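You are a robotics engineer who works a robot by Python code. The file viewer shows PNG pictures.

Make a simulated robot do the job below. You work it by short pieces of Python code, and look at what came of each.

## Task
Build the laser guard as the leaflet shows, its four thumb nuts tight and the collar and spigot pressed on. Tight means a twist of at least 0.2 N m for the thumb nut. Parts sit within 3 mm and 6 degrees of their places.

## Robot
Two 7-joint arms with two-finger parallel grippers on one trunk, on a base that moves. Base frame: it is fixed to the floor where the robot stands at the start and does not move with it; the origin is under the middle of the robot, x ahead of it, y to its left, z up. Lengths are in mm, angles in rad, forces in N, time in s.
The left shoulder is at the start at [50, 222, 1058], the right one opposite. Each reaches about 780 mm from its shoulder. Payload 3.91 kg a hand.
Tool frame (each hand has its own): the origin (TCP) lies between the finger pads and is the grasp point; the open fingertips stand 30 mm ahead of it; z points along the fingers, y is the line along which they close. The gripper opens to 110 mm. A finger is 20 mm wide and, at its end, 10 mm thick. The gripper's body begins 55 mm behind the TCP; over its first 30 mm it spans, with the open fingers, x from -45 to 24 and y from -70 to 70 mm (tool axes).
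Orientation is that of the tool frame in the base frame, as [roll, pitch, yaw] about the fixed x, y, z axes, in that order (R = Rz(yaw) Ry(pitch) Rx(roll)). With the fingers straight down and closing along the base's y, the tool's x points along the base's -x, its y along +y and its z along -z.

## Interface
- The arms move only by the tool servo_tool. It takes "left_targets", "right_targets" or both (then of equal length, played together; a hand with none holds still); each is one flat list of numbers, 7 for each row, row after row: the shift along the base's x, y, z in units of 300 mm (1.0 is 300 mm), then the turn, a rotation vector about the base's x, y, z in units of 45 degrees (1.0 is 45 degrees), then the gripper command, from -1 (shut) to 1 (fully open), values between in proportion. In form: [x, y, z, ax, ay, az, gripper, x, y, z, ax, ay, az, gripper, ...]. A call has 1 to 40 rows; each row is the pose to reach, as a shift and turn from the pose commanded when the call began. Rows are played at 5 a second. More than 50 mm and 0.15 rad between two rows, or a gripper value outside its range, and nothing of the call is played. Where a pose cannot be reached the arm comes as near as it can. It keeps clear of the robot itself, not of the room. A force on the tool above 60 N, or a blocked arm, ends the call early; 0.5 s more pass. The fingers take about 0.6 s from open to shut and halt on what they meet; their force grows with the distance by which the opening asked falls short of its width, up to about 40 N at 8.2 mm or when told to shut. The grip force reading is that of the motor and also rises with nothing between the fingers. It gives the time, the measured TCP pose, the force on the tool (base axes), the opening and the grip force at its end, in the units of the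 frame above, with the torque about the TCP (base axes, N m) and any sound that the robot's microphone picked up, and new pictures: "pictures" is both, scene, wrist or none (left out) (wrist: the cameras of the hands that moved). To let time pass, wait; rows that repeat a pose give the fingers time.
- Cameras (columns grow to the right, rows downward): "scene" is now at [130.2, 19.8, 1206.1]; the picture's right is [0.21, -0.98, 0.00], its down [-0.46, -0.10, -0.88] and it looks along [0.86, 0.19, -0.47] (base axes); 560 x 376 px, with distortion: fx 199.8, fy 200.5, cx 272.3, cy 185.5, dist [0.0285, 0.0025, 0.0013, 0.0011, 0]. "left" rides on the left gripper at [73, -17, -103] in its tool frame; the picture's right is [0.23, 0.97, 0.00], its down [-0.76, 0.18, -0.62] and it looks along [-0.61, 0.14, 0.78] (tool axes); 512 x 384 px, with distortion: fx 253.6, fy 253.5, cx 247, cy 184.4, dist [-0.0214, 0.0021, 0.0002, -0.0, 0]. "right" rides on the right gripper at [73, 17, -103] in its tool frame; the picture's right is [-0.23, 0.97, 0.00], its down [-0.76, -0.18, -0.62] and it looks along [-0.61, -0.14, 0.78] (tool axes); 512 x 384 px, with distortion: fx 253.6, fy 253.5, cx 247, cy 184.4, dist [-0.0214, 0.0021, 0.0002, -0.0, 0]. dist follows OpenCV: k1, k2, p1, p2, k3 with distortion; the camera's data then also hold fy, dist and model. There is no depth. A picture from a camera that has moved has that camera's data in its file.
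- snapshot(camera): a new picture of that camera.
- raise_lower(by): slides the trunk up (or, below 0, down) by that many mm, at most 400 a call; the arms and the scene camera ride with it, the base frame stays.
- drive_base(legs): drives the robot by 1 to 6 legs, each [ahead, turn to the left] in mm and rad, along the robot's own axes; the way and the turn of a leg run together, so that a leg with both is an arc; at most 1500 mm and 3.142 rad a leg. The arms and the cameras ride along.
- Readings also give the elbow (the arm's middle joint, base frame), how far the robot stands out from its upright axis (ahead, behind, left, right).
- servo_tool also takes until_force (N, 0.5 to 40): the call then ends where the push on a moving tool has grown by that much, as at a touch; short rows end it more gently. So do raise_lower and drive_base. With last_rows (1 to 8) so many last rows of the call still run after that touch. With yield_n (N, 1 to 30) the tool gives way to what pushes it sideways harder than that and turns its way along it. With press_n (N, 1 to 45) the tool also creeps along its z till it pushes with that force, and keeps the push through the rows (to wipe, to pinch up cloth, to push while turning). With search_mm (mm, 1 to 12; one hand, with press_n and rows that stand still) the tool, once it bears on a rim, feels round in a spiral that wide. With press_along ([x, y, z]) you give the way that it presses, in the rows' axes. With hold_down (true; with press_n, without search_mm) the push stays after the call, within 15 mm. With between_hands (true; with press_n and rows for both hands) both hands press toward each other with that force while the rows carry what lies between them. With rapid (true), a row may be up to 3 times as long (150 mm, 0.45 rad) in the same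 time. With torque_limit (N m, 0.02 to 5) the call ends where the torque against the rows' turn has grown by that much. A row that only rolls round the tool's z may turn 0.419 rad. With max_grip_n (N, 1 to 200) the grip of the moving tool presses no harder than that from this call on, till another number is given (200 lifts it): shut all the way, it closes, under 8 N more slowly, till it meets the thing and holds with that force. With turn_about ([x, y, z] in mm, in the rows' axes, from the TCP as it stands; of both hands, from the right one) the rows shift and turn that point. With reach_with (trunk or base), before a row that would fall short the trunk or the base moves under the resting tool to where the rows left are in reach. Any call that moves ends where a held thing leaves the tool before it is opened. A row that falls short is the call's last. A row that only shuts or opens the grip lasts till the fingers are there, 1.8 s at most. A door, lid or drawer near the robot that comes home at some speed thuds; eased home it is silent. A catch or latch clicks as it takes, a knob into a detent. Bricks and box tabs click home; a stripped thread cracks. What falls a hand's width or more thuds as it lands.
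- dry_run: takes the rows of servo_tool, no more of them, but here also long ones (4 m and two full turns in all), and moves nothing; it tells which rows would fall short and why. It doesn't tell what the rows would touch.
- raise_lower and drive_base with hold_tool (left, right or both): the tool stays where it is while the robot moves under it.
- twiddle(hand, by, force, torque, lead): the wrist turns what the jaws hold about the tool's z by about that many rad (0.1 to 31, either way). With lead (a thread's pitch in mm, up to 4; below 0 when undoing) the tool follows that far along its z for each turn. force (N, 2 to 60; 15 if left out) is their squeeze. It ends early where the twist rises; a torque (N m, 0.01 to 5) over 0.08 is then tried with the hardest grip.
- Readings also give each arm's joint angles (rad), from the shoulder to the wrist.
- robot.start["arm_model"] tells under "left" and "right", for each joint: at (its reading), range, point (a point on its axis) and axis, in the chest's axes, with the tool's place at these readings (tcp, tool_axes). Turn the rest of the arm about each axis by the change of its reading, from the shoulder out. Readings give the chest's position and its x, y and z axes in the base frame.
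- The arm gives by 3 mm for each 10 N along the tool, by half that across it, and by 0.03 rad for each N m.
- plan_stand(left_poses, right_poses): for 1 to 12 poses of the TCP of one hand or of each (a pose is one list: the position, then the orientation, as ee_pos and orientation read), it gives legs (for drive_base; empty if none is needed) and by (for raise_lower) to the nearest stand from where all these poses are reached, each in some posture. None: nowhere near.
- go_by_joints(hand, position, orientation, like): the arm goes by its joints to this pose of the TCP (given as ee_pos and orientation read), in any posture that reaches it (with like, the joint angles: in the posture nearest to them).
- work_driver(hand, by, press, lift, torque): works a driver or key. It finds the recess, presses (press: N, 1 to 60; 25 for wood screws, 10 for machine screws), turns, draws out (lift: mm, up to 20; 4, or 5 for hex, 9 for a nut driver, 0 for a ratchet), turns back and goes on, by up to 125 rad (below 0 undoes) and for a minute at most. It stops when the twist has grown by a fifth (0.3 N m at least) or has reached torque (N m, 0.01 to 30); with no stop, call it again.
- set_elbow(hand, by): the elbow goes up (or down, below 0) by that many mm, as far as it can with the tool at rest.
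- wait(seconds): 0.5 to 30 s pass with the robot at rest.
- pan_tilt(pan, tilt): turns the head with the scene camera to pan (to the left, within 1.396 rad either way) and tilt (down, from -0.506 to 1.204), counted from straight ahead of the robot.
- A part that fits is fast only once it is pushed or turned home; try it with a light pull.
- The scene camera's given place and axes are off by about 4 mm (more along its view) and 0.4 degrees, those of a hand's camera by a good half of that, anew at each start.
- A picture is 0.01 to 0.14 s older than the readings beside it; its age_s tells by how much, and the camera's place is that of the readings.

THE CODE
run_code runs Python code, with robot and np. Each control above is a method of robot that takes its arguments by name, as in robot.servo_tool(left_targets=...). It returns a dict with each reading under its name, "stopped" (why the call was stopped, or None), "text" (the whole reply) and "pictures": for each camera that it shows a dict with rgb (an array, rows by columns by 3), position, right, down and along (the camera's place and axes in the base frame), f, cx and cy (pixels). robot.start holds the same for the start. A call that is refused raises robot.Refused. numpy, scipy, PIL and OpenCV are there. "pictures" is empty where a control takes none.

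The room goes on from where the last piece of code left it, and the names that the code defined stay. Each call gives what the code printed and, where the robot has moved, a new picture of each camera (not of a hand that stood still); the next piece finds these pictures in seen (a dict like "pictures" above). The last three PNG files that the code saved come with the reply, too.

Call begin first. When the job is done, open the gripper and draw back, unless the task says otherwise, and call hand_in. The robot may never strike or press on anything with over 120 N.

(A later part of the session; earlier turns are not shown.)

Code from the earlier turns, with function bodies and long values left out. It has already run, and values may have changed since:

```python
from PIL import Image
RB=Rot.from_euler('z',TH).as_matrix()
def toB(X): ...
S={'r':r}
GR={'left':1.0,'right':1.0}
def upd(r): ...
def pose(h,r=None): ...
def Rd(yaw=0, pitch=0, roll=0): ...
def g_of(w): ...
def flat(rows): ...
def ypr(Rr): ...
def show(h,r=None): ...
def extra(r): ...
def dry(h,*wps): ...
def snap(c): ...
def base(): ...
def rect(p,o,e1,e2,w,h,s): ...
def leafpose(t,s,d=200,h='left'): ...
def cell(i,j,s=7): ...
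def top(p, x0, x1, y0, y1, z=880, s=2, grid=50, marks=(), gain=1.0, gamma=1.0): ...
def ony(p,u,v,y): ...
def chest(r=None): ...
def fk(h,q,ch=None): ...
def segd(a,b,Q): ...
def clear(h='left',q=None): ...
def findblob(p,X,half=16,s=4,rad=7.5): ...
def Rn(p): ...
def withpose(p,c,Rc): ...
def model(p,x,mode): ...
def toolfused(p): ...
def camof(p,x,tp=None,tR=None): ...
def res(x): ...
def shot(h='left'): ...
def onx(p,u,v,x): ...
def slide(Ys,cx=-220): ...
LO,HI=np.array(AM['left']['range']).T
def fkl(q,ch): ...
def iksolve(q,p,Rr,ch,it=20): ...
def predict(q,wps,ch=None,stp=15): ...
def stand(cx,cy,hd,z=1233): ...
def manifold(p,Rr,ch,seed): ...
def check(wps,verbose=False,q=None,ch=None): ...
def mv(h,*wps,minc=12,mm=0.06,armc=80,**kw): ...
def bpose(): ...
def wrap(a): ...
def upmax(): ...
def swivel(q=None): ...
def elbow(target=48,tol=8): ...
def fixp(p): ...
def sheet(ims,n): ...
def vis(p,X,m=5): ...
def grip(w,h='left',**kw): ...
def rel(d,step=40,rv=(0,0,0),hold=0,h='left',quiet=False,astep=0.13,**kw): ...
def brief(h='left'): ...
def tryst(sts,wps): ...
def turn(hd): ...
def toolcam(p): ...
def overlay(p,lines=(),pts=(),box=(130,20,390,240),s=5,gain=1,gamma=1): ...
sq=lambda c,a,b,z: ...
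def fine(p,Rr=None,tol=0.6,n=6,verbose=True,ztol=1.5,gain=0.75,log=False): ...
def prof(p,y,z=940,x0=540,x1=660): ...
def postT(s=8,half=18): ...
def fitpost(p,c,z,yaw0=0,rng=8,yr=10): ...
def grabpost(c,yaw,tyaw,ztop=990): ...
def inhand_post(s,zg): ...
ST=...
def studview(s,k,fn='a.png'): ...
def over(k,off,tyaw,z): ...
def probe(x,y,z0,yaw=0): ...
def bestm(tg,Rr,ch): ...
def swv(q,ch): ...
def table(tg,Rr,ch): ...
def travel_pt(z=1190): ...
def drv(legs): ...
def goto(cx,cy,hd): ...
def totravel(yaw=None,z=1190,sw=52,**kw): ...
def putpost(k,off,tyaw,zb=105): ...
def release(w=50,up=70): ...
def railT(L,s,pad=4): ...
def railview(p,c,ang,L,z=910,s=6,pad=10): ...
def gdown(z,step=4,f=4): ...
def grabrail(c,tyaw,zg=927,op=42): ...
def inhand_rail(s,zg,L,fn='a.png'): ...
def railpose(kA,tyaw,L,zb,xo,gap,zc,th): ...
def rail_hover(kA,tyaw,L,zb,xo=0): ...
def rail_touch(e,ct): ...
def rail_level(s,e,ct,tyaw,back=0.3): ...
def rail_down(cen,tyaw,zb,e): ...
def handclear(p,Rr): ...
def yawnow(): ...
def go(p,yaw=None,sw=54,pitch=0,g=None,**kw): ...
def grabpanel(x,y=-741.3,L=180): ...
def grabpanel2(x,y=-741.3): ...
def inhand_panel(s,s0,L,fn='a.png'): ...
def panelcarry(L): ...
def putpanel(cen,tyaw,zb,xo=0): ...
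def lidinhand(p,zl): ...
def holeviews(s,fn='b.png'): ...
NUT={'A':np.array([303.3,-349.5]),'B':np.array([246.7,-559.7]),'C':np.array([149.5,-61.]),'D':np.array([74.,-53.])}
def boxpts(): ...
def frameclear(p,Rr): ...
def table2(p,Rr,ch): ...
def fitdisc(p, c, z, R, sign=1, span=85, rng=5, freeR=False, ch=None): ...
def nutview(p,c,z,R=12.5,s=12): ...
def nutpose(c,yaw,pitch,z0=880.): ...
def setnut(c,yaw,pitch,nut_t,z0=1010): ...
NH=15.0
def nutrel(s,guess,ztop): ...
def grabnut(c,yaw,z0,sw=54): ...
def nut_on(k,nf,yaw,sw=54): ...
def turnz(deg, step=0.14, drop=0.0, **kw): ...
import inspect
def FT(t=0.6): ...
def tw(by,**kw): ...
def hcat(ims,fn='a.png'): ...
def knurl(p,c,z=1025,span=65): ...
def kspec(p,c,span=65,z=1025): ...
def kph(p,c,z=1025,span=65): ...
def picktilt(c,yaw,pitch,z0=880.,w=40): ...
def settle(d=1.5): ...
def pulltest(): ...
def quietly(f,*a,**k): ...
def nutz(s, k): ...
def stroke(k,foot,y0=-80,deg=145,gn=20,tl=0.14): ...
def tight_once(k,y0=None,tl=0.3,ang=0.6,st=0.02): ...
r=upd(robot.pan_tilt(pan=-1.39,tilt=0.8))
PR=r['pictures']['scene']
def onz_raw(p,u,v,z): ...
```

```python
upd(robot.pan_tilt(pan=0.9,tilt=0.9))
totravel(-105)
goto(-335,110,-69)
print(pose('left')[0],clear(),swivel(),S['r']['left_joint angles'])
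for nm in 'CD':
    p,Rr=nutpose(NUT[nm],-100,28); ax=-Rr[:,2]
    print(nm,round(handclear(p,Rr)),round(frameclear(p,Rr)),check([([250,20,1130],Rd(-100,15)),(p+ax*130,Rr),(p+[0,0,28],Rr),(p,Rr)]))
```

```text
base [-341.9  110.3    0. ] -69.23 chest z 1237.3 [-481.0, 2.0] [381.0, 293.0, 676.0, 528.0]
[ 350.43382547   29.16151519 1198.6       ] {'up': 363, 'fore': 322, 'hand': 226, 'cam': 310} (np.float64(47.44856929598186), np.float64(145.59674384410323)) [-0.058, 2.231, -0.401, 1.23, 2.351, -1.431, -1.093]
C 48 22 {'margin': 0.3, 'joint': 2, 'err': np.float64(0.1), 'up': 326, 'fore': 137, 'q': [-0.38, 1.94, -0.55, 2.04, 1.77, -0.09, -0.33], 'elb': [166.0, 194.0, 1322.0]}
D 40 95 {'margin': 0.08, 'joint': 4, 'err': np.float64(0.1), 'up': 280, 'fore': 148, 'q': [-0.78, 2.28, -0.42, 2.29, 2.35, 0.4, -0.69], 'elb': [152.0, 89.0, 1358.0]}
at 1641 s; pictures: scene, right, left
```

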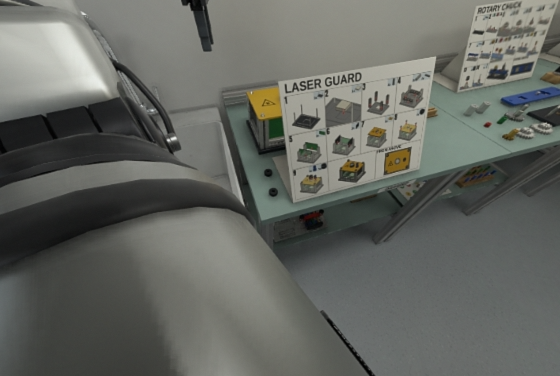

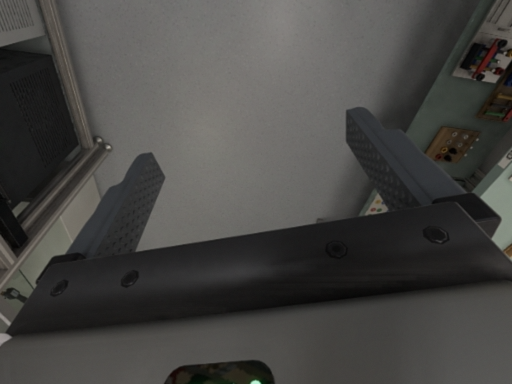

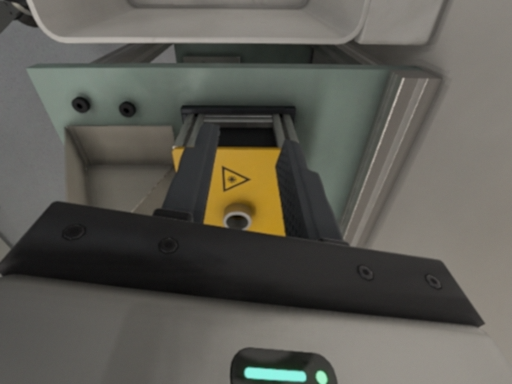

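```python
for nm in 'CD':
  for yaw in(-90,-100,-115):
    for pi in(16,20,24):
        p,Rr=nutpose(NUT[nm],yaw,pi); ax=-Rr[:,2]; d=check([([250,20,1130],Rd(yaw,15)),(p+ax*130,Rr),(p+[0,0,28],Rr),(p,Rr)])
        print(nm,yaw,pi,'hand',round(handclear(p,Rr)),round(handclear(p+[0,0,28],Rr)),'frame',round(frameclear(p,Rr)),d['margin'],d['joint'],d['fore'],d['q'])
```

```text
C -90 16 hand 20 16 frame 24 0.14 2 96 [-0.79, 2.43, -0.38, 2.07, 2.02, 0.11, -0.02]
C -90 20 hand 26 22 frame 26 0.18 2 110 [-0.78, 2.38, -0.41, 2.09, 2.08, 0.18, -0.15]
C -90 24 hand 32 29 frame 28 0.25 2 124 [-0.73, 2.29, -0.44, 2.1, 2.16, 0.21, -0.3]
C -100 16 hand 28 24 frame 19 0.3 2 95 [-0.65, 2.17, -0.32, 2.03, 1.75, -0.17, -0.09]
C -100 20 hand 35 30 frame 20 0.3 2 109 [-0.6, 2.12, -0.38, 2.04, 1.71, -0.12, -0.12]
C -100 24 hand 41 37 frame 21 0.3 2 123 [-0.52, 2.04, -0.44, 2.04, 1.72, -0.09, -0.2]
C -115 16 hand 34 26 frame 17 0.34 2 91 [-0.34, 1.78, -0.32, 1.98, 1.65, -0.62, -0.49]
C -115 20 hand 43 35 frame 15 0.34 2 106 [-0.11, 1.74, -0.56, 1.97, 1.71, -0.58, -0.59]
C -115 24 hand 52 44 frame 13 0.34 2 120 [0.07, 1.73, -0.76, 1.96, 1.81, -0.52, -0.72]
D -90 16 hand 25 27 frame 98 -0.22 2 119 [-0.96, 2.78, -0.39, 2.31, 2.36, 0.48, -0.1]
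D -90 20 hand 34 32 frame 99 -0.12 2 131 [-0.94, 2.68, -0.39, 2.33, 2.41, 0.53, -0.26]
D -90 24 hand 36 33 frame 101 -0.01 4 142 [-0.91, 2.53, -0.38, 2.34, 2.46, 0.55, -0.44]
D -100 16 hand 24 20 frame 94 -0.17 2 114 [-0.93, 2.74, -0.39, 2.28, 2.21, 0.43, -0.18]
D -100 20 hand 32 27 frame 94 -0.05 2 125 [-0.9, 2.61, -0.39, 2.29, 2.26, 0.44, -0.33]
D -100 24 hand 40 33 frame 94 0.08 4 136 [-0.86, 2.46, -0.4, 2.29, 2.31, 0.43, -0.51]
D -115 16 hand 17 9 frame 92 0.19 4 105 [-0.65, 2.1, -0.24, 2.23, 1.17, -0.3, 0.25]
D -115 20 hand 24 16 frame 90 0.2 4 115 [-0.55, 1.99, -0.33, 2.23, 1.19, -0.29, 0.14]
D -115 24 hand 31 23 frame 88 0.21 4 125 [-0.43, 1.92, -0.45, 2.22, 1.23, -0.25, 0.02]
at 1641 s; pictures: none, as the robot has not moved
```

```python
GR['left']=g_of(40)
p,Rr=nutpose(NUT['C'],-100,22); ax=-Rr[:,2]
mv('left',([250,20,1130],Rd(-100,15)),quiet=True); elbow(58,5)
mv('left',(p+ax*120,Rr),quiet=True,step=30); elbow(58,5); print(clear(),swivel(),S['r']['left_joint angles'])
s=shot()
for nm in 'CD':
    c,q=nutrel(s,NUT[nm],880+NH); print(nm,c.round(1),q); NUT[nm]=c
hcat([nutview(s,NUT['C'],880+NH),top(s,20,270,-130,20,z=880,s=3,grid=20)])
```

```text
elbow 52 -> 57 [ 0.48  2.21 -0.79  1.83  2.29 -1.07 -0.83]
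elbow 50 -> 56 [ 0.56  2.1  -1.05  2.2   1.94 -0.63 -0.49]
{'up': 379, 'fore': 169, 'hand': 103, 'cam': 198} (np.float64(55.99501693743692), np.float64(250.06430554468585)) [0.557, 2.1, -1.051, 2.204, 1.939, -0.63, -0.494]
C [149.2 -60.3] 0.12
D [ 73.9 -52.8] 0.11
at 1645 s; pictures: scene, left, a.png
```

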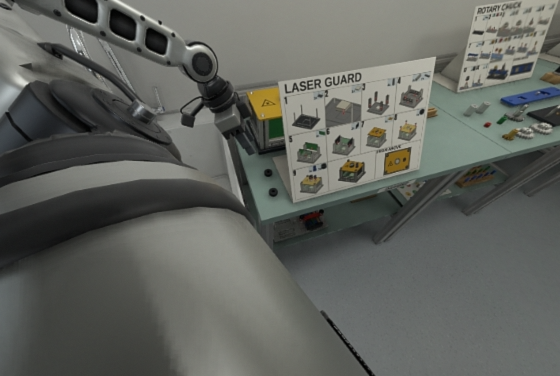

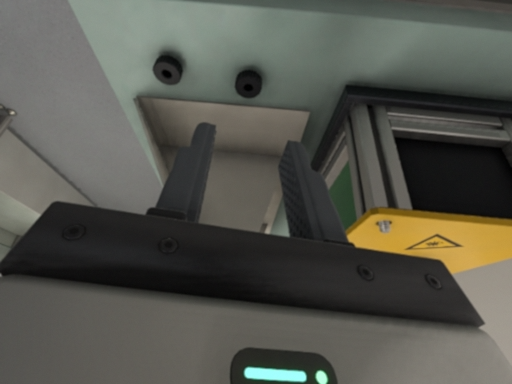

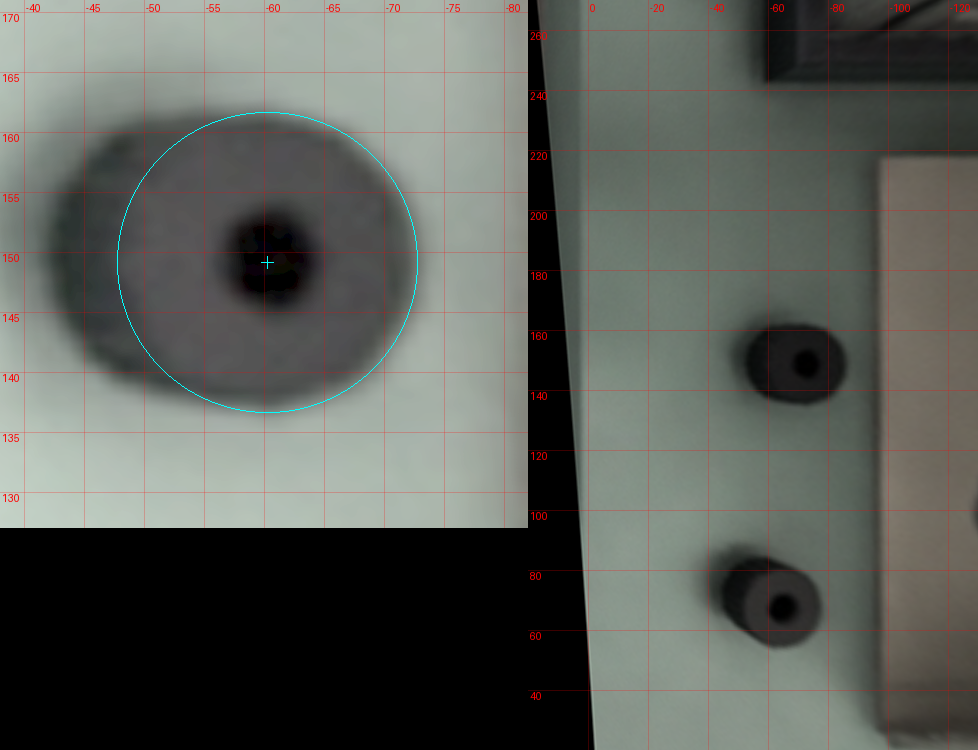

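```python
p,Rr=nutpose(NUT['C'],-100,22); p0=pose('left')[0]
print([round(frameclear(p0+(p+[0,0,28]-p0)*t,Rr)) for t in np.linspace(0,1,6)],round(frameclear(p,Rr)))
assert min(frameclear(p0+(p+[0,0,28]-p0)*t,Rr) for t in np.linspace(0,1,12))>12
def picktilt(c,yaw,pitch,z0=880.,w=40,dz=0.):
    p,Rr=nutpose(c,yaw,pitch,z0+dz)
    mv('left',(p+[0,0,28],Rr),quiet=True,step=20,g=g_of(w))
    s=fine(p+[0,0,24],Rr,tol=1.0,n=2,verbose=False); c,q=nutrel(s,c,z0+NH); print('nut',c.round(1),q,clear())
    p,Rr=nutpose(c,yaw,pitch,z0+dz)
    r=rel(p+[0,0,1]-s['tf'],step=3,until_force=4,quiet=True); assert not r['stopped']
    for i in range(4):
        s=shot(); c,q=nutrel(s,c,z0+NH); p,_=nutpose(c,yaw,pitch,z0+dz); e=p-s['tf']
        if np.abs(e[:2]).max()<0.8 and abs(e[2])<0.8: break
        r=rel(e*0.7,hold=2,quiet=True,until_force=4); assert not r['stopped']
    print('e',e.round(2),q,i,clear())
    grip(0,max_grip_n=25)
    s0=shot(); c,q=nutrel(s0,c,z0+NH); nut_t=s0['Rf'].T@(np.r_[c,z0]-s0['tf']); print('nut_t',nut_t.round(2),q)
    rel([0,0,25],step=8,hold=1,quiet=True); print('op',S['r']['left_opening'])
    return nut_t
nut_t=picktilt(NUT['C'],-100,22,dz=0.7)
```

```text
[70, 54, 41, 29, 22, 20] 21
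nut [150.6 -60. ] 0.11 {'up': 350, 'fore': 118, 'hand': 92, 'cam': 163}
e [-0.06 -0.65 -0.37] 0.21 3 {'up': 344, 'fore': 121, 'hand': 102, 'cam': 169}
grip op 24.6 gf 22.7 F [ 0.3 -0.6  0.2]  
nut_t [ 3.19 -0.58 35.16] 0.3
op 24.6
at 1654 s; pictures: scene, left
```

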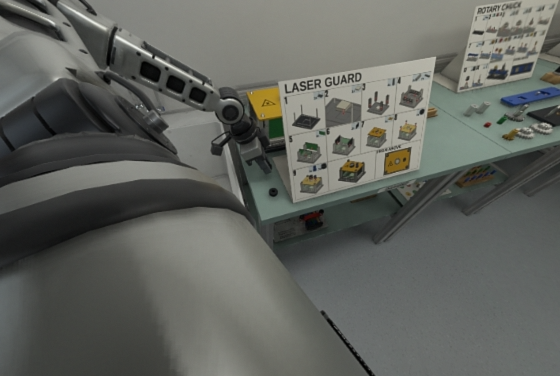

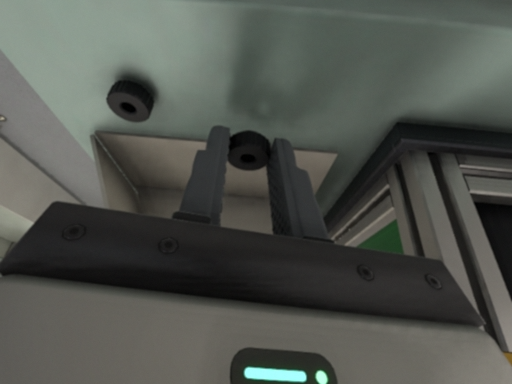

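```python
p=pose('left')[0]
mv('left',(p+ax*110+[0,10,0],None),quiet=True,step=25)
mv('left',([230,10,1120],None),quiet=True,step=30)
go([336,-100,1105],-100,pitch=22); print(S['r']['left_opening'],clear(),swivel(),S['r']['left_joint angles'])
print(check([(np.r_[336,-95,1043],Rd(-100,22))]))
print(check([(np.r_[336,-105,1043],Rd(-100))]))
for k,ys in(('FL',(-60,-130,-200,-235)),('BL',(0,-70,-140,-200))):
    print(k,check([(np.r_[ST[k],1047],Rd(y)) for y in ys]))
print([(y,round(handclear(np.r_[ST['FL'],1044],Rd(y)))) for y in range(-280,-20,15)])
```

```text
24.6 {'up': 316, 'fore': 226, 'hand': 169, 'cam': 199} (np.float64(83.9500702652496), np.float64(155.49028203919832)) [2.473, 1.405, -2.503, 1.258, 1.969, -1.293, -0.784]
{'margin': 0.01, 'joint': 3, 'err': np.float64(0.0), 'up': 313, 'fore': 202, 'q': [2.34, 1.43, -2.55, 1.27, 2.02, -1.13, -0.85], 'elb': [175.0, 201.0, 1267.0]}
{'margin': -0.03, 'joint': 3, 'err': np.float64(0.0), 'up': 270, 'fore': 170, 'q': [2.18, 1.12, -2.6, 1.13, 2.01, -1.28, -0.73], 'elb': [174.0, 122.0, 1307.0]}
FL {'margin': -0.07, 'joint': 3, 'err': np.float64(0.0), 'up': 310, 'fore': 132, 'q': [2.4, 1.37, -2.55, 1.57, 1.72, -1.4, -2.78], 'elb': [175.0, 191.0, 1282.0]}
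BL {'margin': -0.06, 'joint': 3, 'err': np.float64(0.1), 'up': 226, 'fore': 190, 'q': [1.87, 1.06, -2.33, 0.64, 2.06, -1.41, -2.8], 'elb': [175.0, 89.0, 1275.0]}
[(-280, 30), (-265, 22), (-250, 19), (-235, 20), (-220, 25), (-205, 32), (-190, 40), (-175, 40), (-160, 40), (-145, 41), (-130, 31), (-115, 23), (-100, 19), (-85, 19), (-70, 24), (-55, 31), (-40, 26), (-25, 7)]
at 1662 s; pictures: scene, left
```

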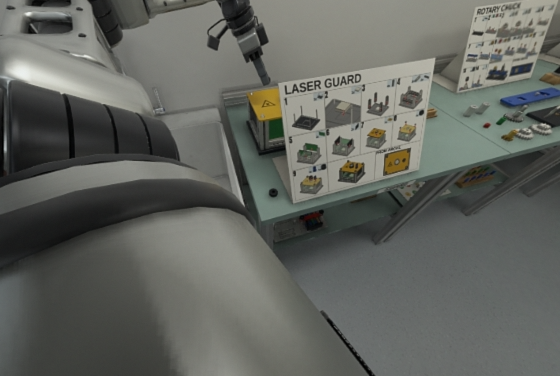

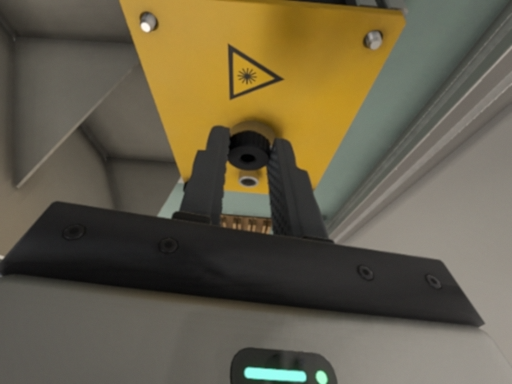

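```python
q=np.array(S['r']['left_joint angles']); p,Rr=pose('left'); print(LO,HI)
def mani(q,p,Rr,sg,n=60,ch=None):
    ch=ch or chest(); q,e=iksolve(q,p,Rr,ch); npv=None; out=[]
    for k in range(n):
        t,Rt,pts,axs=fkl(q,ch); J=np.vstack([np.cross(axs,(t-pts)/1000).T,0.3*axs.T]); nn=np.linalg.svd(J)[2][-1]
        if npv is None: nn=nn*np.sign(nn[0])*sg
        elif nn@npv<0: nn=-nn
        npv=nn; q,e=iksolve(q+0.12*nn,p,Rr,ch); out.append(q.copy())
    return out
for sg in(-1,1):
    for qq in mani(q,p,Rr,sg,48 if sg<0 else 12)[::3]:
        pts=fkl(qq,chest())[2]; print(sg,qq.round(2),round(swivel(qq)[0]),pts[3].round(),np.minimum(qq-LO,HI-qq).min().round(2))
```

```text
[-1.15192 -0.40143 -2.56563  0.03491 -2.86234 -2.00713 -3.00197] [2.96706 2.56563 2.56563 2.51327 2.86234 2.00713 3.00197]
-1 [ 2.4   1.42 -2.41  1.25  1.94 -1.31 -0.78] 86 [ 175.  200. 1275.] 0.15
-1 [ 2.18  1.44 -2.14  1.25  1.89 -1.35 -0.77] 89 [ 176.  200. 1264.] 0.43
-1 [ 1.95  1.46 -1.87  1.25  1.84 -1.38 -0.76] 92 [ 176.  200. 1256.] 0.63
-1 [ 1.72  1.46 -1.6   1.25  1.8  -1.4  -0.75] 95 [ 177.  199. 1249.] 0.6
-1 [ 1.48  1.46 -1.33  1.25  1.77 -1.43 -0.75] 98 [ 177.  199. 1242.] 0.58
-1 [ 1.25  1.45 -1.06  1.25  1.73 -1.46 -0.74] 101 [ 177.  197. 1234.] 0.55
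-1 [ 1.03  1.42 -0.78  1.25  1.67 -1.5  -0.74] 104 [ 177.  195. 1224.] 0.51
-1 [ 0.83  1.38 -0.5   1.25  1.59 -1.56 -0.73] 110 [ 177.  190. 1210.] 0.45
-1 [ 0.68  1.29 -0.23  1.25  1.47 -1.65 -0.74] 119 [ 175.  180. 1187.] 0.36
-1 [ 0.64  1.16 -0.    1.25  1.28 -1.78 -0.76] 132 [ 170.  160. 1159.] 0.22
-1 [ 0.67  1.02  0.18  1.25  1.06 -1.92 -0.83] 147 [ 161.  131. 1133.] 0.08
-1 [ 0.73  0.88  0.33  1.25  0.81 -2.04 -0.92] 161 [ 150.   98. 1116.] -0.04
-1 [ 0.81  0.75  0.47  1.25  0.56 -2.13 -1.05] 175 [ 138.   64. 1108.] -0.13
-1 [ 0.89  0.64  0.6   1.25  0.3  -2.19 -1.19] -172 [ 126.   31. 1109.] -0.18
-1 [ 0.99  0.54  0.73  1.25  0.03 -2.21 -1.35] -160 [1.140e+02 1.000e+00 1.117e+03] -0.2
-1 [ 1.09  0.45  0.85  1.25 -0.23 -2.2  -1.51] -148 [ 102.  -27. 1131.] -0.19
1 [ 2.54  1.39 -2.6   1.25  2.   -1.27 -0.8 ] 82 [ 173.  200. 1285.] -0.03
1 [ 2.69  1.31 -2.87  1.25  2.13 -1.2  -0.84] 73 [ 170.  196. 1307.] -0.3
1 [ 2.75  1.19 -3.09  1.25  2.33 -1.1  -0.92] 62 [ 163.  185. 1336.] -0.53
1 [ 2.74  1.06 -3.27  1.25  2.58 -1.01 -1.05] 49 [ 154.  167. 1365.] -0.7
at 1662 s; pictures: none, as the robot has not moved
```

```python
upd(robot.set_elbow(hand='left',by=-40.0)); print(S['r']['left_joint angles'],swivel(),pose('left')[0],S['r']['left_opening'],extra(S['r']))
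Rr=Rd(-100,22); ps=np.r_[310,-118,1010]-Rr@nut_t
print(check([(ps+[0,0,30],Rr),(ps,Rr)]),round(handclear(ps,Rr)))
print(check([(ps+[0,0,30],Rr),(ps,Rr),(ps+[0,20,60],Rr),([230,10,1120],Rr)]))
print(check([([230,10,1120],Rr)]))
```

```text
[1.909, 1.457, -1.794, 1.255, 1.824, -1.405, -0.747] (np.float64(94.00897481371129), np.float64(154.96546722227268)) [ 337.81173145  -99.60790176 1105.1       ] 24.6 
{'margin': 0.66, 'joint': 6, 'err': np.float64(0.0), 'up': 310, 'fore': 179, 'q': [1.8, 1.49, -1.87, 1.38, 1.85, -1.2, -0.7], 'elb': [176.0, 209.0, 1240.0]} 70
{'margin': 0.41, 'joint': 6, 'err': np.float64(0.0), 'up': 310, 'fore': 179, 'q': [1.99, 1.95, -1.64, 1.92, 1.74, -1.59, -0.53], 'elb': [121.0, 323.0, 1198.0]}
{'margin': 0.41, 'joint': 6, 'err': np.float64(0.0), 'up': 317, 'fore': 225, 'q': [2.0, 1.95, -1.65, 1.92, 1.73, -1.6, -0.53], 'elb': [121.0, 322.0, 1196.0]}
at 1664 s; pictures: scene
```

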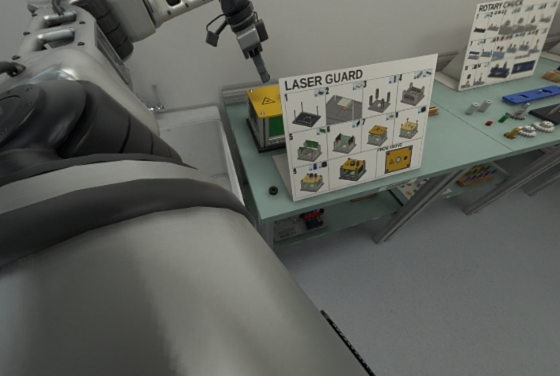

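```python
b=setnut((315,-120),-100,22,nut_t); settle(); grip(40)
rel([0,12,45],step=12,quiet=True)
s=shot(); cC,q=nutrel(s,b[:2],1010+NH); print(cC,q,S['r']['left_joint angles'],swivel())
mv('left',([260,-10,1120],Rd(-100,18)),quiet=True,step=25); print(S['r']['left_joint angles'],swivel())
p,Rr=pose('left'); q=np.array(S['r']['left_joint angles'])
for qq in mani(q,p,Rr,-1,36)[::3]:
    pts=fkl(qq,chest())[2]; print(qq.round(2),round(swivel(qq)[0]),pts[3].round(),np.minimum(qq-LO,HI-qq).min().round(2))
```

```text
fine [ 316.4 -109.1 1049.5] [-100.12   22.12    0.3 ] after 1
 p [ 317.1 -108.4 1043.5] ypr [-100.    22.1    0.2] F [0.2 0.6 0. ] T [ 0.02 -0.01  0.03] op 24.6 | stopped in row 15 (left hand): the force on the tool changed by as much as was asked; the commanded pose now lies on the row's line, as far along as the tool got 
nut foot [ 315.2 -117.9 1010.7]
settle [ 0.17 -1.76  4.1 ] [ 317.1 -107.9 1043.4]
grip op 39.8 gf 0.0 F [-0.1  0.1 -0.3]  
[ 315.13759282 -119.64312053] 0.11 [1.796, 1.518, -1.705, 1.374, 1.813, -1.361, -0.698] (np.float64(93.62364732196792), np.float64(169.8205382465256))
[1.88, 1.812, -1.569, 1.77, 1.728, -1.614, -0.548] (np.float64(104.57528505750425), np.float64(210.3913326545674))
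[ 1.79  1.81 -1.5   1.77  1.75 -1.59 -0.55] 103 [ 141.  295. 1220.] 0.41
[ 1.51  1.82 -1.29  1.77  1.8  -1.53 -0.57] 98 [ 139.  299. 1239.] 0.48
[ 1.23  1.85 -1.09  1.77  1.87 -1.45 -0.59] 92 [ 135.  302. 1260.] 0.56
[ 0.96  1.91 -0.91  1.77  1.95 -1.35 -0.62] 84 [ 130.  302. 1288.] 0.66
[ 0.69  1.99 -0.77  1.77  2.08 -1.23 -0.68] 75 [ 122.  297. 1323.] 0.57
[ 0.46  2.11 -0.7   1.77  2.25 -1.09 -0.78] 63 [ 111.  283. 1364.] 0.45
[ 0.28  2.24 -0.69  1.77  2.45 -0.97 -0.92] 50 [  98.  260. 1402.] 0.33
[ 0.12  2.36 -0.71  1.77  2.69 -0.88 -1.09] 38 [  85.  231. 1432.] 0.18
[-0.01  2.47 -0.75  1.77  2.93 -0.83 -1.28] 27 [  73.  198. 1454.] -0.07
[-0.13  2.57 -0.8   1.77  3.18 -0.82 -1.48] 17 [  62.  163. 1469.] -0.32
[-0.25  2.67 -0.86  1.77  3.43 -0.84 -1.68] 6 [  51.  125. 1476.] -0.57
[-0.38  2.76 -0.94  1.77  3.67 -0.91 -1.86] -6 [  41.   84. 1476.] -0.81
at 1675 s; pictures: scene, left
```

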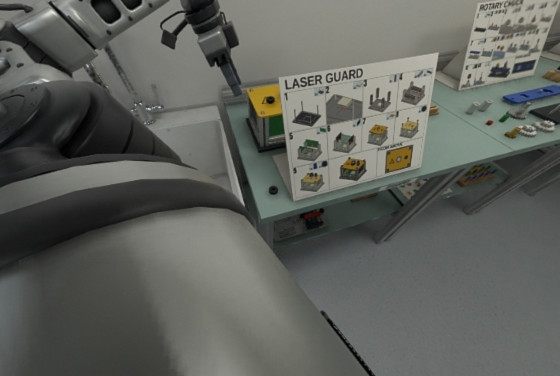

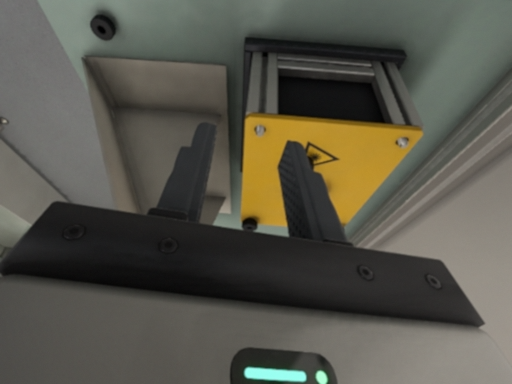

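```python
elbow(58,4); print(S['r']['left_joint angles'],swivel())
mv('left',([230,10,1130],None),quiet=True)
drv([[-60,0]]); upmax(); base(); print(pose('left')[0],S['r']['left_joint angles'],swivel())
for yaw,pi in((-100,24),(-105,24),(-95,24),(-100,27)):
    p,Rr=nutpose(NUT['D'],yaw,pi); ax=-Rr[:,2]; d=check([(p+ax*130,Rr),(p+[0,0,28],Rr),(p,Rr)])
    print(yaw,pi,'hand',round(handclear(p,Rr)),round(handclear(p+[0,0,28],Rr)),d)
```

```text
elbow 105 -> 59 [ 0.4   2.14 -0.7   1.77  2.3  -1.05 -0.82]
[0.401, 2.145, -0.696, 1.77, 2.299, -1.051, -0.815] (np.float64(58.93470971315891), np.float64(210.58004768301777))
base [-363.3  166.6    0. ] -69.17 chest z 1237.4 [-481.0, 2.0] [378.0, 293.0, 575.0, 528.0]
[ 208.25972887   68.78128621 1134.4       ] [0.499, 2.257, -0.792, 1.908, 2.337, -1.018, -0.819] (np.float64(56.8066117336808), np.float64(221.96171441034835))
-100 24 hand 40 33 {'margin': -0.07, 'joint': 2, 'err': np.float64(0.1), 'up': 284, 'fore': 137, 'q': [-0.94, 2.64, -0.3, 2.13, 2.08, 0.4, -0.06], 'elb': [81.0, 49.0, 1374.0]}
-105 24 hand 37 30 {'margin': 0.27, 'joint': 4, 'err': np.float64(0.2), 'up': 352, 'fore': 133, 'q': [-0.78, 1.89, 0.04, 2.1, 1.22, -0.38, 0.25], 'elb': [156.0, 226.0, 1290.0]}
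-95 24 hand 38 35 {'margin': -0.12, 'joint': 2, 'err': np.float64(0.2), 'up': 281, 'fore': 140, 'q': [-0.96, 2.69, -0.31, 2.15, 2.19, 0.45, -0.05], 'elb': [72.0, 38.0, 1374.0]}
-100 27 hand 40 38 {'margin': 0.01, 'joint': 2, 'err': np.float64(0.2), 'up': 286, 'fore': 145, 'q': [-0.93, 2.55, -0.3, 2.13, 2.11, 0.41, -0.17], 'elb': [96.0, 69.0, 1369.0]}
at 1681 s; pictures: scene, right, left
```

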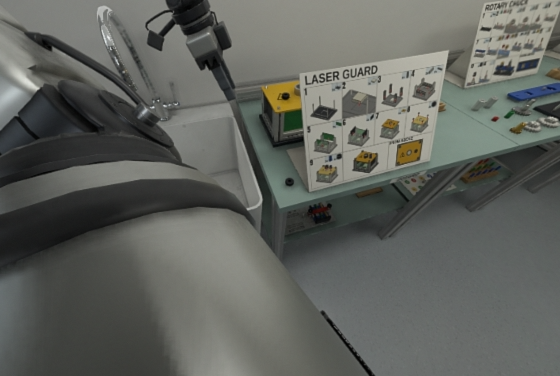

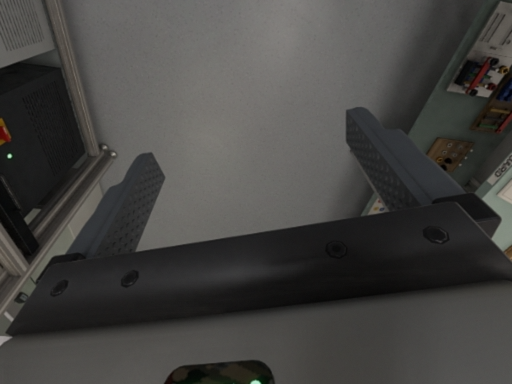

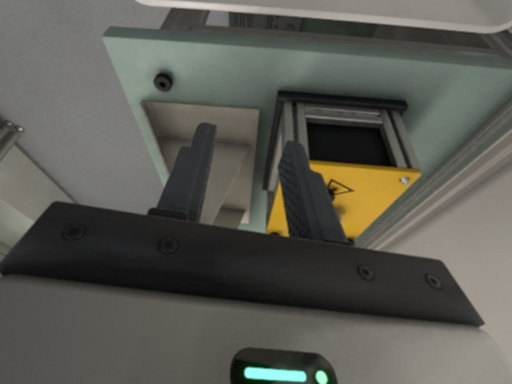

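```python
p,Rr=nutpose(NUT['D'],-103,24); ax=-Rr[:,2]
mv('left',(p+ax*125,Rr),quiet=True,step=30); print(S['r']['left_joint angles'],swivel())
elbow(66,3)
print(check([(p+ax*60+[0,0,10],Rr)]))
mv('left',(p+ax*60+[0,0,10],Rr),quiet=True,step=20); elbow(66,3); print(S['r']['left_joint angles'],swivel())
print(check([(p+[0,0,28],Rr),(p,Rr)]))
s=shot(); c,q=nutrel(s,NUT['D'],880+NH); print(c,q); NUT['D']=c; nutview(s,c,880+NH).save('a.png')
```

```text
[0.124, 2.171, -0.674, 2.314, 1.929, -0.415, -0.314] (np.float64(46.31327560991793), np.float64(257.5809583518656))
elbow 46 -> 64 [ 0.56  1.97 -0.92  2.31  1.7  -0.7  -0.19]
{'margin': 0.28, 'joint': 4, 'err': np.float64(0.0), 'up': 407, 'fore': 166, 'q': [0.45, 1.76, -0.9, 2.25, 1.43, -0.7, -0.01], 'elb': [136.0, 312.0, 1279.0]}
[0.452, 1.763, -0.909, 2.241, 1.426, -0.691, -0.014] (np.float64(68.4530453742065), np.float64(242.97407535813898))
{'margin': 0.37, 'joint': 4, 'err': np.float64(0.0), 'up': 380, 'fore': 135, 'q': [0.39, 1.52, -0.94, 2.11, 1.19, -0.71, 0.08], 'elb': [148.0, 285.0, 1214.0]}
[ 73.68127018 -54.47800889] 0.1
at 1685 s; pictures: scene, left, a.png
```

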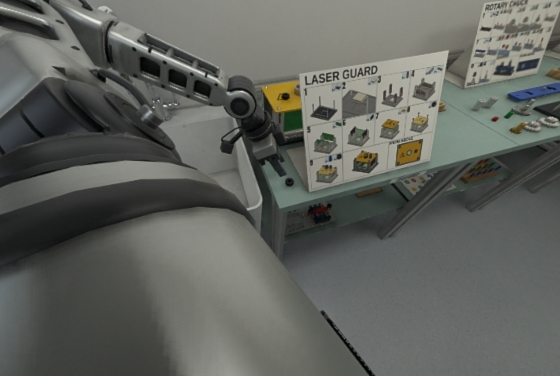

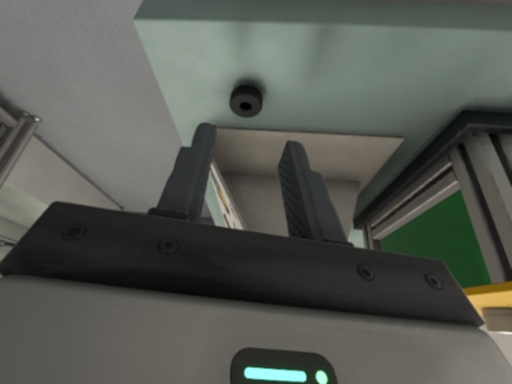

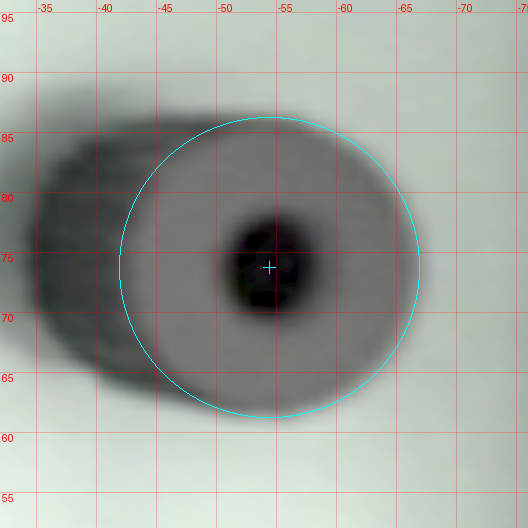

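```python
elbow(58,3); p,Rr=nutpose(NUT['D'],-103,24); print(check([(p+[0,0,28],Rr),(p,Rr)]))
nut_t=picktilt(NUT['D'],-103,24,dz=0.8); print(S['r']['left_joint angles'],swivel())
```

```text
elbow 68 -> 59 [ 0.03  1.86 -0.58  2.24  1.45 -0.54  0.02]
{'margin': 0.37, 'joint': 4, 'err': np.float64(0.0), 'up': 384, 'fore': 133, 'q': [-0.07, 1.46, -0.44, 2.1, 1.17, -0.78, 0.05], 'elb': [144.0, 292.0, 1197.0]}
nut [ 74.3 -52.1] 0.11 {'up': 386, 'fore': 139, 'hand': 59, 'cam': 164}
e [-0.25  0.54 -0.17] 0.11 0 {'up': 384, 'fore': 137, 'hand': 65, 'cam': 166}
grip op 24.8 gf 24.0 F [0.5 0.5 0.2]  
nut_t [ 4.51 -0.39 34.43] 0.18
op 24.8
[-0.031, 1.58, -0.463, 2.155, 1.258, -0.738, 0.068] (np.float64(74.51348367869032), np.float64(226.78054127241887))
at 1693 s; pictures: scene, left
```

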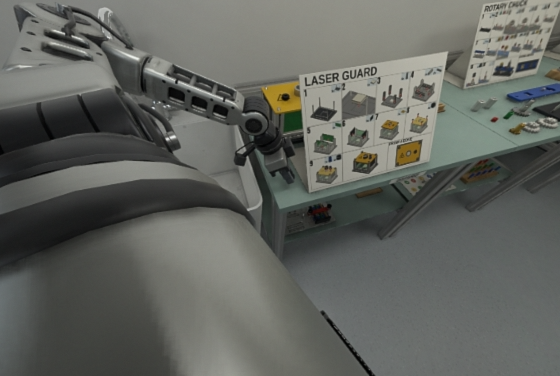

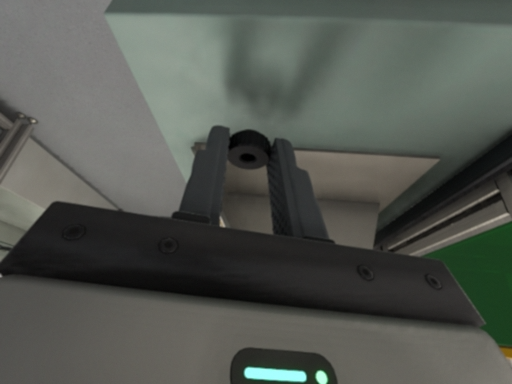

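```python
p=pose('left')[0]
mv('left',(p+ax*110+[0,10,0],None),quiet=True,step=25); elbow(56,4)
mv('left',([200,40,1120],Rd(-103,12)),quiet=True,step=30); elbow(54,4)
mv('left',([280,50,1190],Rd(-103,0)),quiet=True,step=30); elbow(50,4); print(S['r']['left_joint angles'],swivel(),S['r']['left_opening'])
goto(-255,-85,-64)
print(pose('left')[0],clear(),swivel(),S['r']['left_joint angles'],S['r']['left_opening'])
```

```text
elbow 59 -> 53 [ 0.27  2.22 -0.61  1.9   2.28 -1.01 -0.74]
[-0.007, 2.243, -0.328, 1.449, 2.293, -1.389, -0.899] (np.float64(50.7807666794359), np.float64(170.59091930811007)) 24.8
base [-253.2  -87.1    0. ] -64.24 chest z 1237.9 [-480.0, 2.0] [390.0, 293.0, 619.0, 528.0]
[ 397.95164932 -148.39519805 1189.1       ] {'up': 215, 'fore': 284, 'hand': 233, 'cam': 266} (np.float64(50.80523786642234), np.float64(170.12658575356048)) [-0.01, 2.243, -0.325, 1.445, 2.293, -1.388, -0.899] 24.8
at 1702 s; pictures: scene, right, left
```

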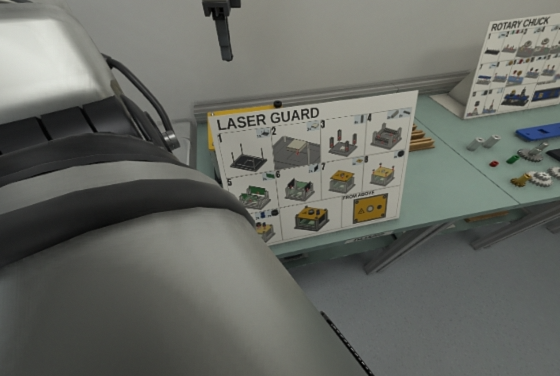

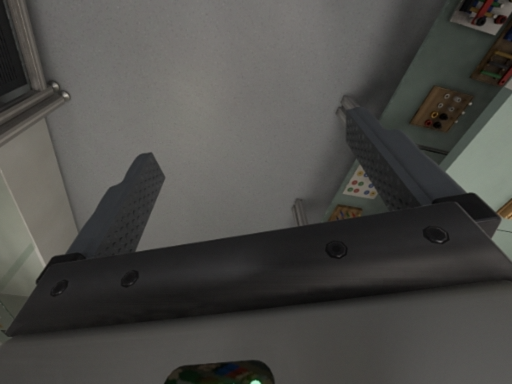

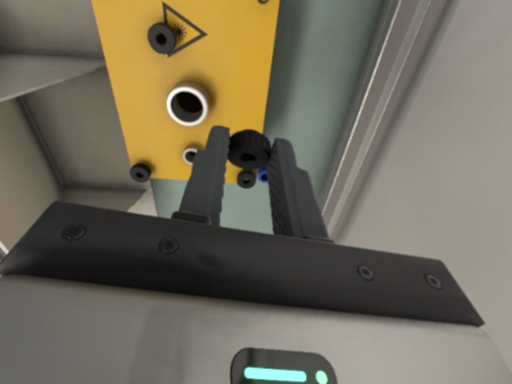

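```python
Rr=Rd(-110,24); ps=np.r_[388,-135,1010]-Rr@nut_t
print(check([(ps+[0,0,60],Rr),(ps,Rr)]),round(handclear(ps,Rr)))
mv('left',(ps+[0,0,60],Rr),quiet=True,step=30); elbow(54,5); print(S['r']['left_joint angles'])
b=setnut((388,-135),-110,24,nut_t); settle(); grip(40)
rel([3,12,45],step=12,quiet=True)
s=shot(); cD,q=nutrel(s,b[:2],1010+NH); print(cD,q,S['r']['left_joint angles'],swivel())
```

```text
{'margin': 0.39, 'joint': 2, 'err': np.float64(0.0), 'up': 203, 'fore': 229, 'q': [0.49, 1.93, -0.96, 1.54, 2.38, -1.04, -1.36], 'elb': [212.0, 119.0, 1322.0]} 152
elbow 63 -> 54 [ 0.32  2.08 -0.79  1.52  2.54 -1.11 -1.4 ]
[0.319, 2.079, -0.791, 1.52, 2.543, -1.114, -1.403]
fine [ 391.  -126.1 1049.6] [-1.1035e+02  2.4060e+01  8.0000e-02] after 1
 p [ 389.2 -125.7 1046.1] ypr [-110.2   24.     0. ] F [-0.4  0.2  0. ] T [ 0.   -0.01 -0.01] op 24.8 | stopped in row 12 (left hand): the force on the tool changed by as much as was asked; the commanded pose now lies on the row's line, as far along as the tool got 
nut foot [ 386.5 -135.4 1012.5]
settle [-1.36  0.03  4.  ] [ 389.3 -125.6 1046.1]
grip op 39.9 gf 0.0 F [ 0.2 -0.4  0.1]  
[ 385.82020283 -135.78922916] 0.1 [0.438, 2.039, -0.894, 1.524, 2.485, -1.112, -1.412] (np.float64(56.90642893377543), np.float64(187.35264300205344))
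at 1712 s; pictures: scene, left
```

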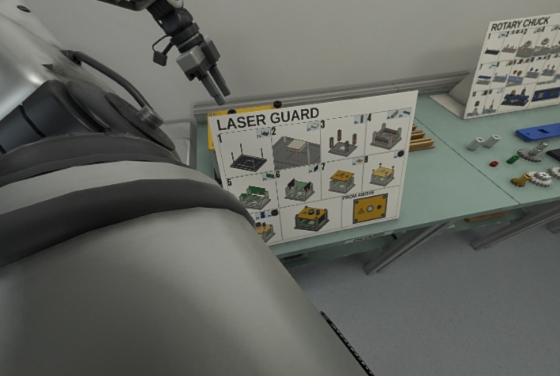

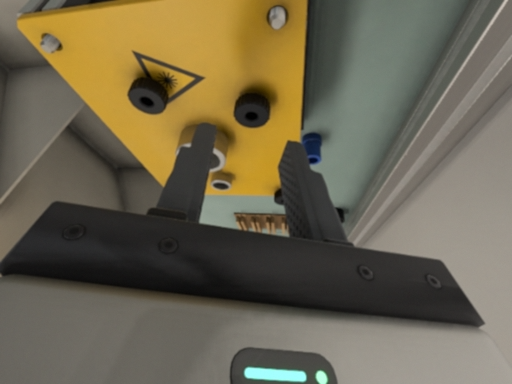

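```python
nf=grabnut(cD,-110,1010); print(nf)
go([400,-100,1085],-50)
print(check([(np.r_[ST['BL'],1048],Rd(y)) for y in (-30,-90,-150,-200)]))
s,im=nut_on('BL',nf,-30); im.save('b.png'); print(clear(),S['r']['left_joint angles'],swivel())
```

```text
nut [ 386.3 -137.9] 0.1
e [-0.75  0.76  0.92] 0.01 4
grip op 24.9 gf 23.1 F [0.4 0.7 0.2]  
in hand [ 0.22 -0.16] 0.09 foot z 33.7 [-1.1027e+02  1.1000e-01 -1.1000e-01]
[ 0.21795369 -0.15929843 33.67365715]
{'margin': 0.38, 'joint': 7, 'err': np.float64(0.1), 'up': 202, 'fore': 223, 'q': [0.5, 1.92, -0.85, 1.59, 1.89, -1.26, -2.63], 'elb': [213.0, 118.0, 1321.0]}
fine [ 406.7  -79.8 1054.6] [-30.02  -0.09   0.22] after 3
 p [ 406.2  -77.8 1048.9] ypr [-30.   -0.1   0.2] F [ 0.8 -0.3  0.2] T [-0.02  0.   -0.02] op 24.9 | stopped in row 13 (left hand): the force on the tool changed by as much as was asked; the commanded pose now lies on the row's line, as far along as the tool got 
foot [ 405.45  -78.17 1014.8 ]
{'up': 207, 'fore': 228, 'hand': 238, 'cam': 170} [0.148, 2.063, -0.735, 1.583, 2.124, -1.072, 0.241] (np.float64(48.17846100909014), np.float64(194.17904063973384))
at 1733 s; pictures: scene, left, a.png, b.png
```

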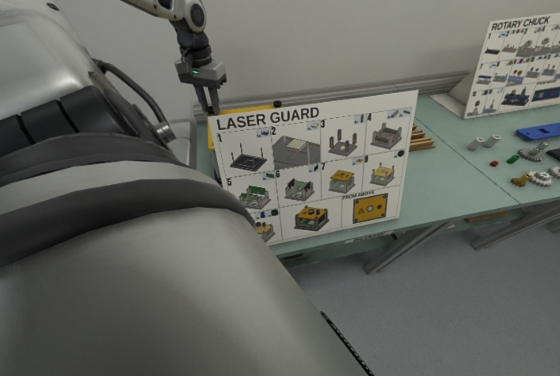

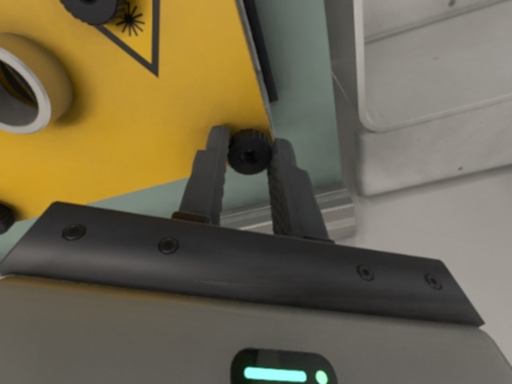

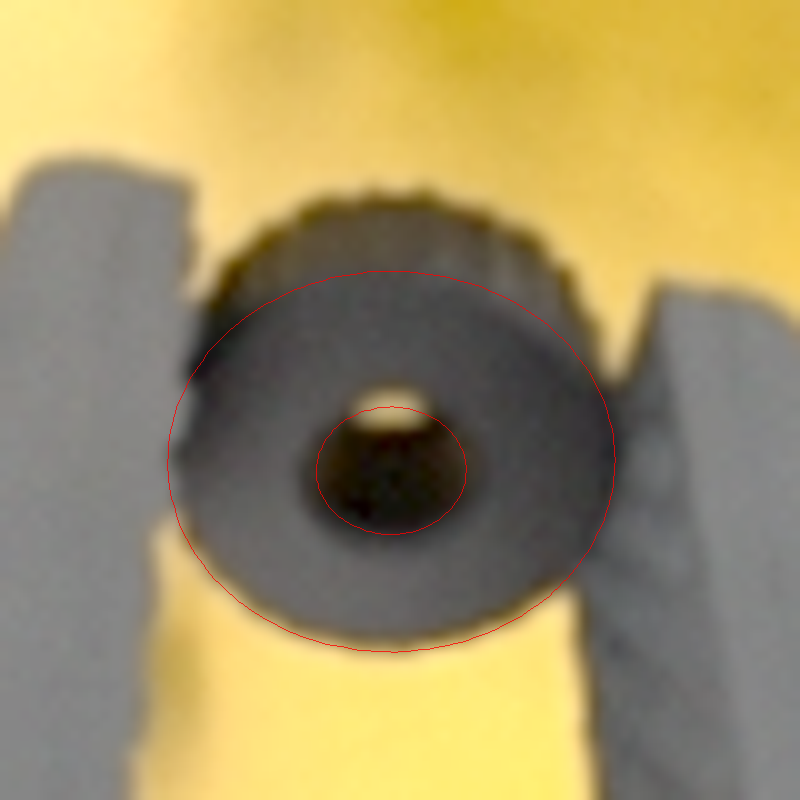

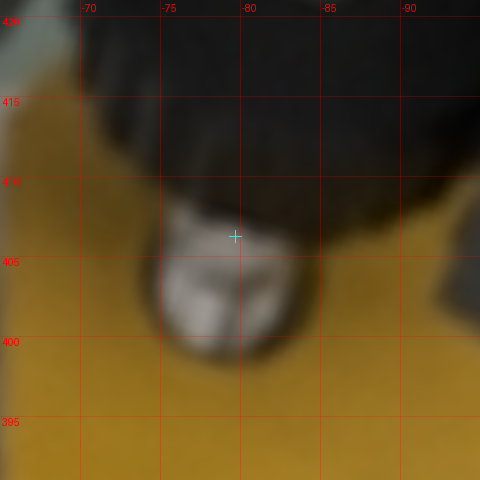

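```python
r=turnz(170,press_n=4,torque_limit=0.2)
s=shot(); print('foot',(s['tf']+s['Rf']@nf).round(2),yawnow(),clear(),swivel(),S['r']['left_joint angles'])
ok=pulltest()
```

```text
p [ 404.9  -78.  1048.5] ypr [1.602e+02 3.000e-01 1.000e-01] F [-4.8 -0.5  3. ] T [0.  0.1 0. ] op 24.9 |  
foot [ 405.92  -79.56 1014.49] -199.78208302802298 {'up': 202, 'fore': 222, 'hand': 237, 'cam': 311} (np.float64(66.62990189155937), np.float64(193.62316931139262)) [0.559, 1.902, -0.885, 1.578, 1.866, -1.283, -2.625]
[-5.32 -0.73  4.6 ] [ 404.9  -78.  1048.5] 
[-5.51 -1.47  0.3 ] [ 404.9  -78.  1048.5] 
[-5.16 -0.35  0.3 ] [ 405.   -78.1 1048.5] 
[-5.11 -1.77 -2.8 ] [ 405.   -78.1 1048.6] 
held 4
at 1743 s; pictures: scene, left
```

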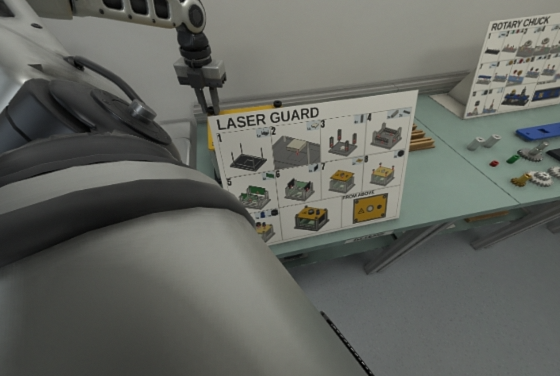

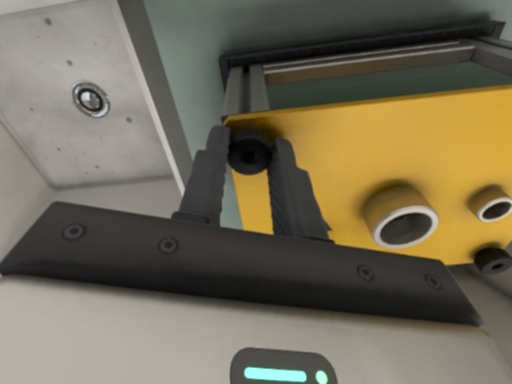

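```python
rel([0,0,-1.2],step=0.6,hold=2,quiet=True); grip(35)
go(None,-150)
s=fine(np.r_[ST['BL'],1048.0],Rd(-150),tol=0.55,n=4,ztol=0.8,gain=0.65); print(nutz(s,'BL'),nutrel(s,ST['BL'],1029.5))
r=tw(14,lead=1.25,torque=0.3,force=15)
s=shot(); print(nutz(s,'BL'),s['tf'].round(1),clear(),swivel(),S['r']['left_joint angles'])
```

```text
grip op 34.9 gf 0.0 F [0.2 0.6 0.2]  
fine [ 407.   -79.9 1046.4] [-1.5003e+02 -2.7000e-01  8.0000e-02] after 4
(np.float64(1028.677148079168), 0.1) (array([407.0787629 , -79.44964031]), 0.1)
stops so far: 1 | fingers rolled: 13.998 | strokes: 6 stopped: None [ 405.1  -78.8 1043.6] [-52.5  -0.    0.3]
(np.float64(1025.8182116016253), 0.09) [ 405.9  -79.1 1043.9] {'up': 201, 'fore': 220, 'hand': 237, 'cam': 190} (np.float64(65.85658754295713), np.float64(194.9343794736216)) [0.545, 1.906, -0.885, 1.59, 1.857, -1.264, -0.044]
at 1807 s; pictures: scene, left
```

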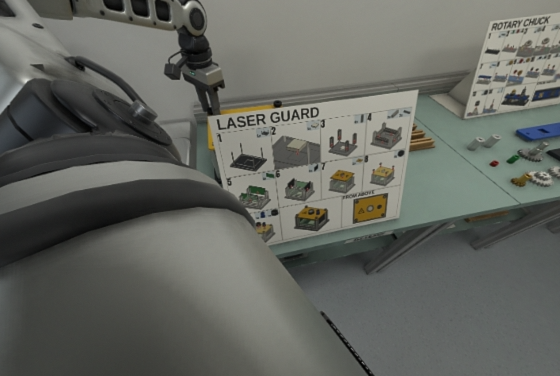

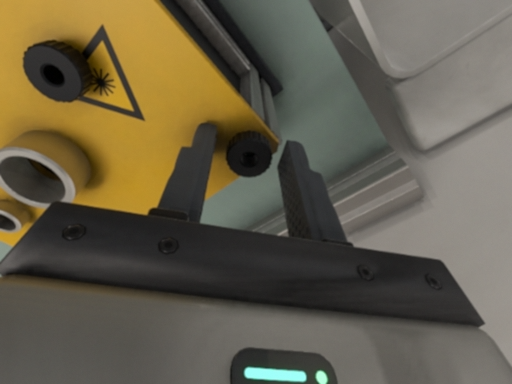

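```python
s=fine(np.r_[ST['BL'],1045.0],Rd(yawnow()),tol=0.55,n=4,ztol=0.8,gain=0.65)
r=tw(11,lead=1.25,torque=0.3,force=15)
s=shot(); print(nutz(s,'BL'),s['tf'].round(1),clear(),swivel(),S['r']['left_joint angles'])
```

```text
fine [ 405.2  -80.2 1044.4] [-5.248e+01  2.000e-01 -2.000e-02] after 4
stops so far: 1 | fingers rolled: 8.919 | strokes: 7 | stopped: the twist at the wrist rose to the torque asked for stopped: the twist at the wrist rose to the torque asked for [ 407.1  -79.3 1042.8] [-29.   -0.3  -0.4]
(np.float64(1023.5768392048942), 0.09) [ 406.5  -79.  1042.7] {'up': 201, 'fore': 222, 'hand': 239, 'cam': 170} (np.float64(65.77588348181321), np.float64(193.39115644385828)) [0.543, 1.902, -0.887, 1.576, 1.876, -1.267, 0.351]
at 1862 s; pictures: scene, left
```

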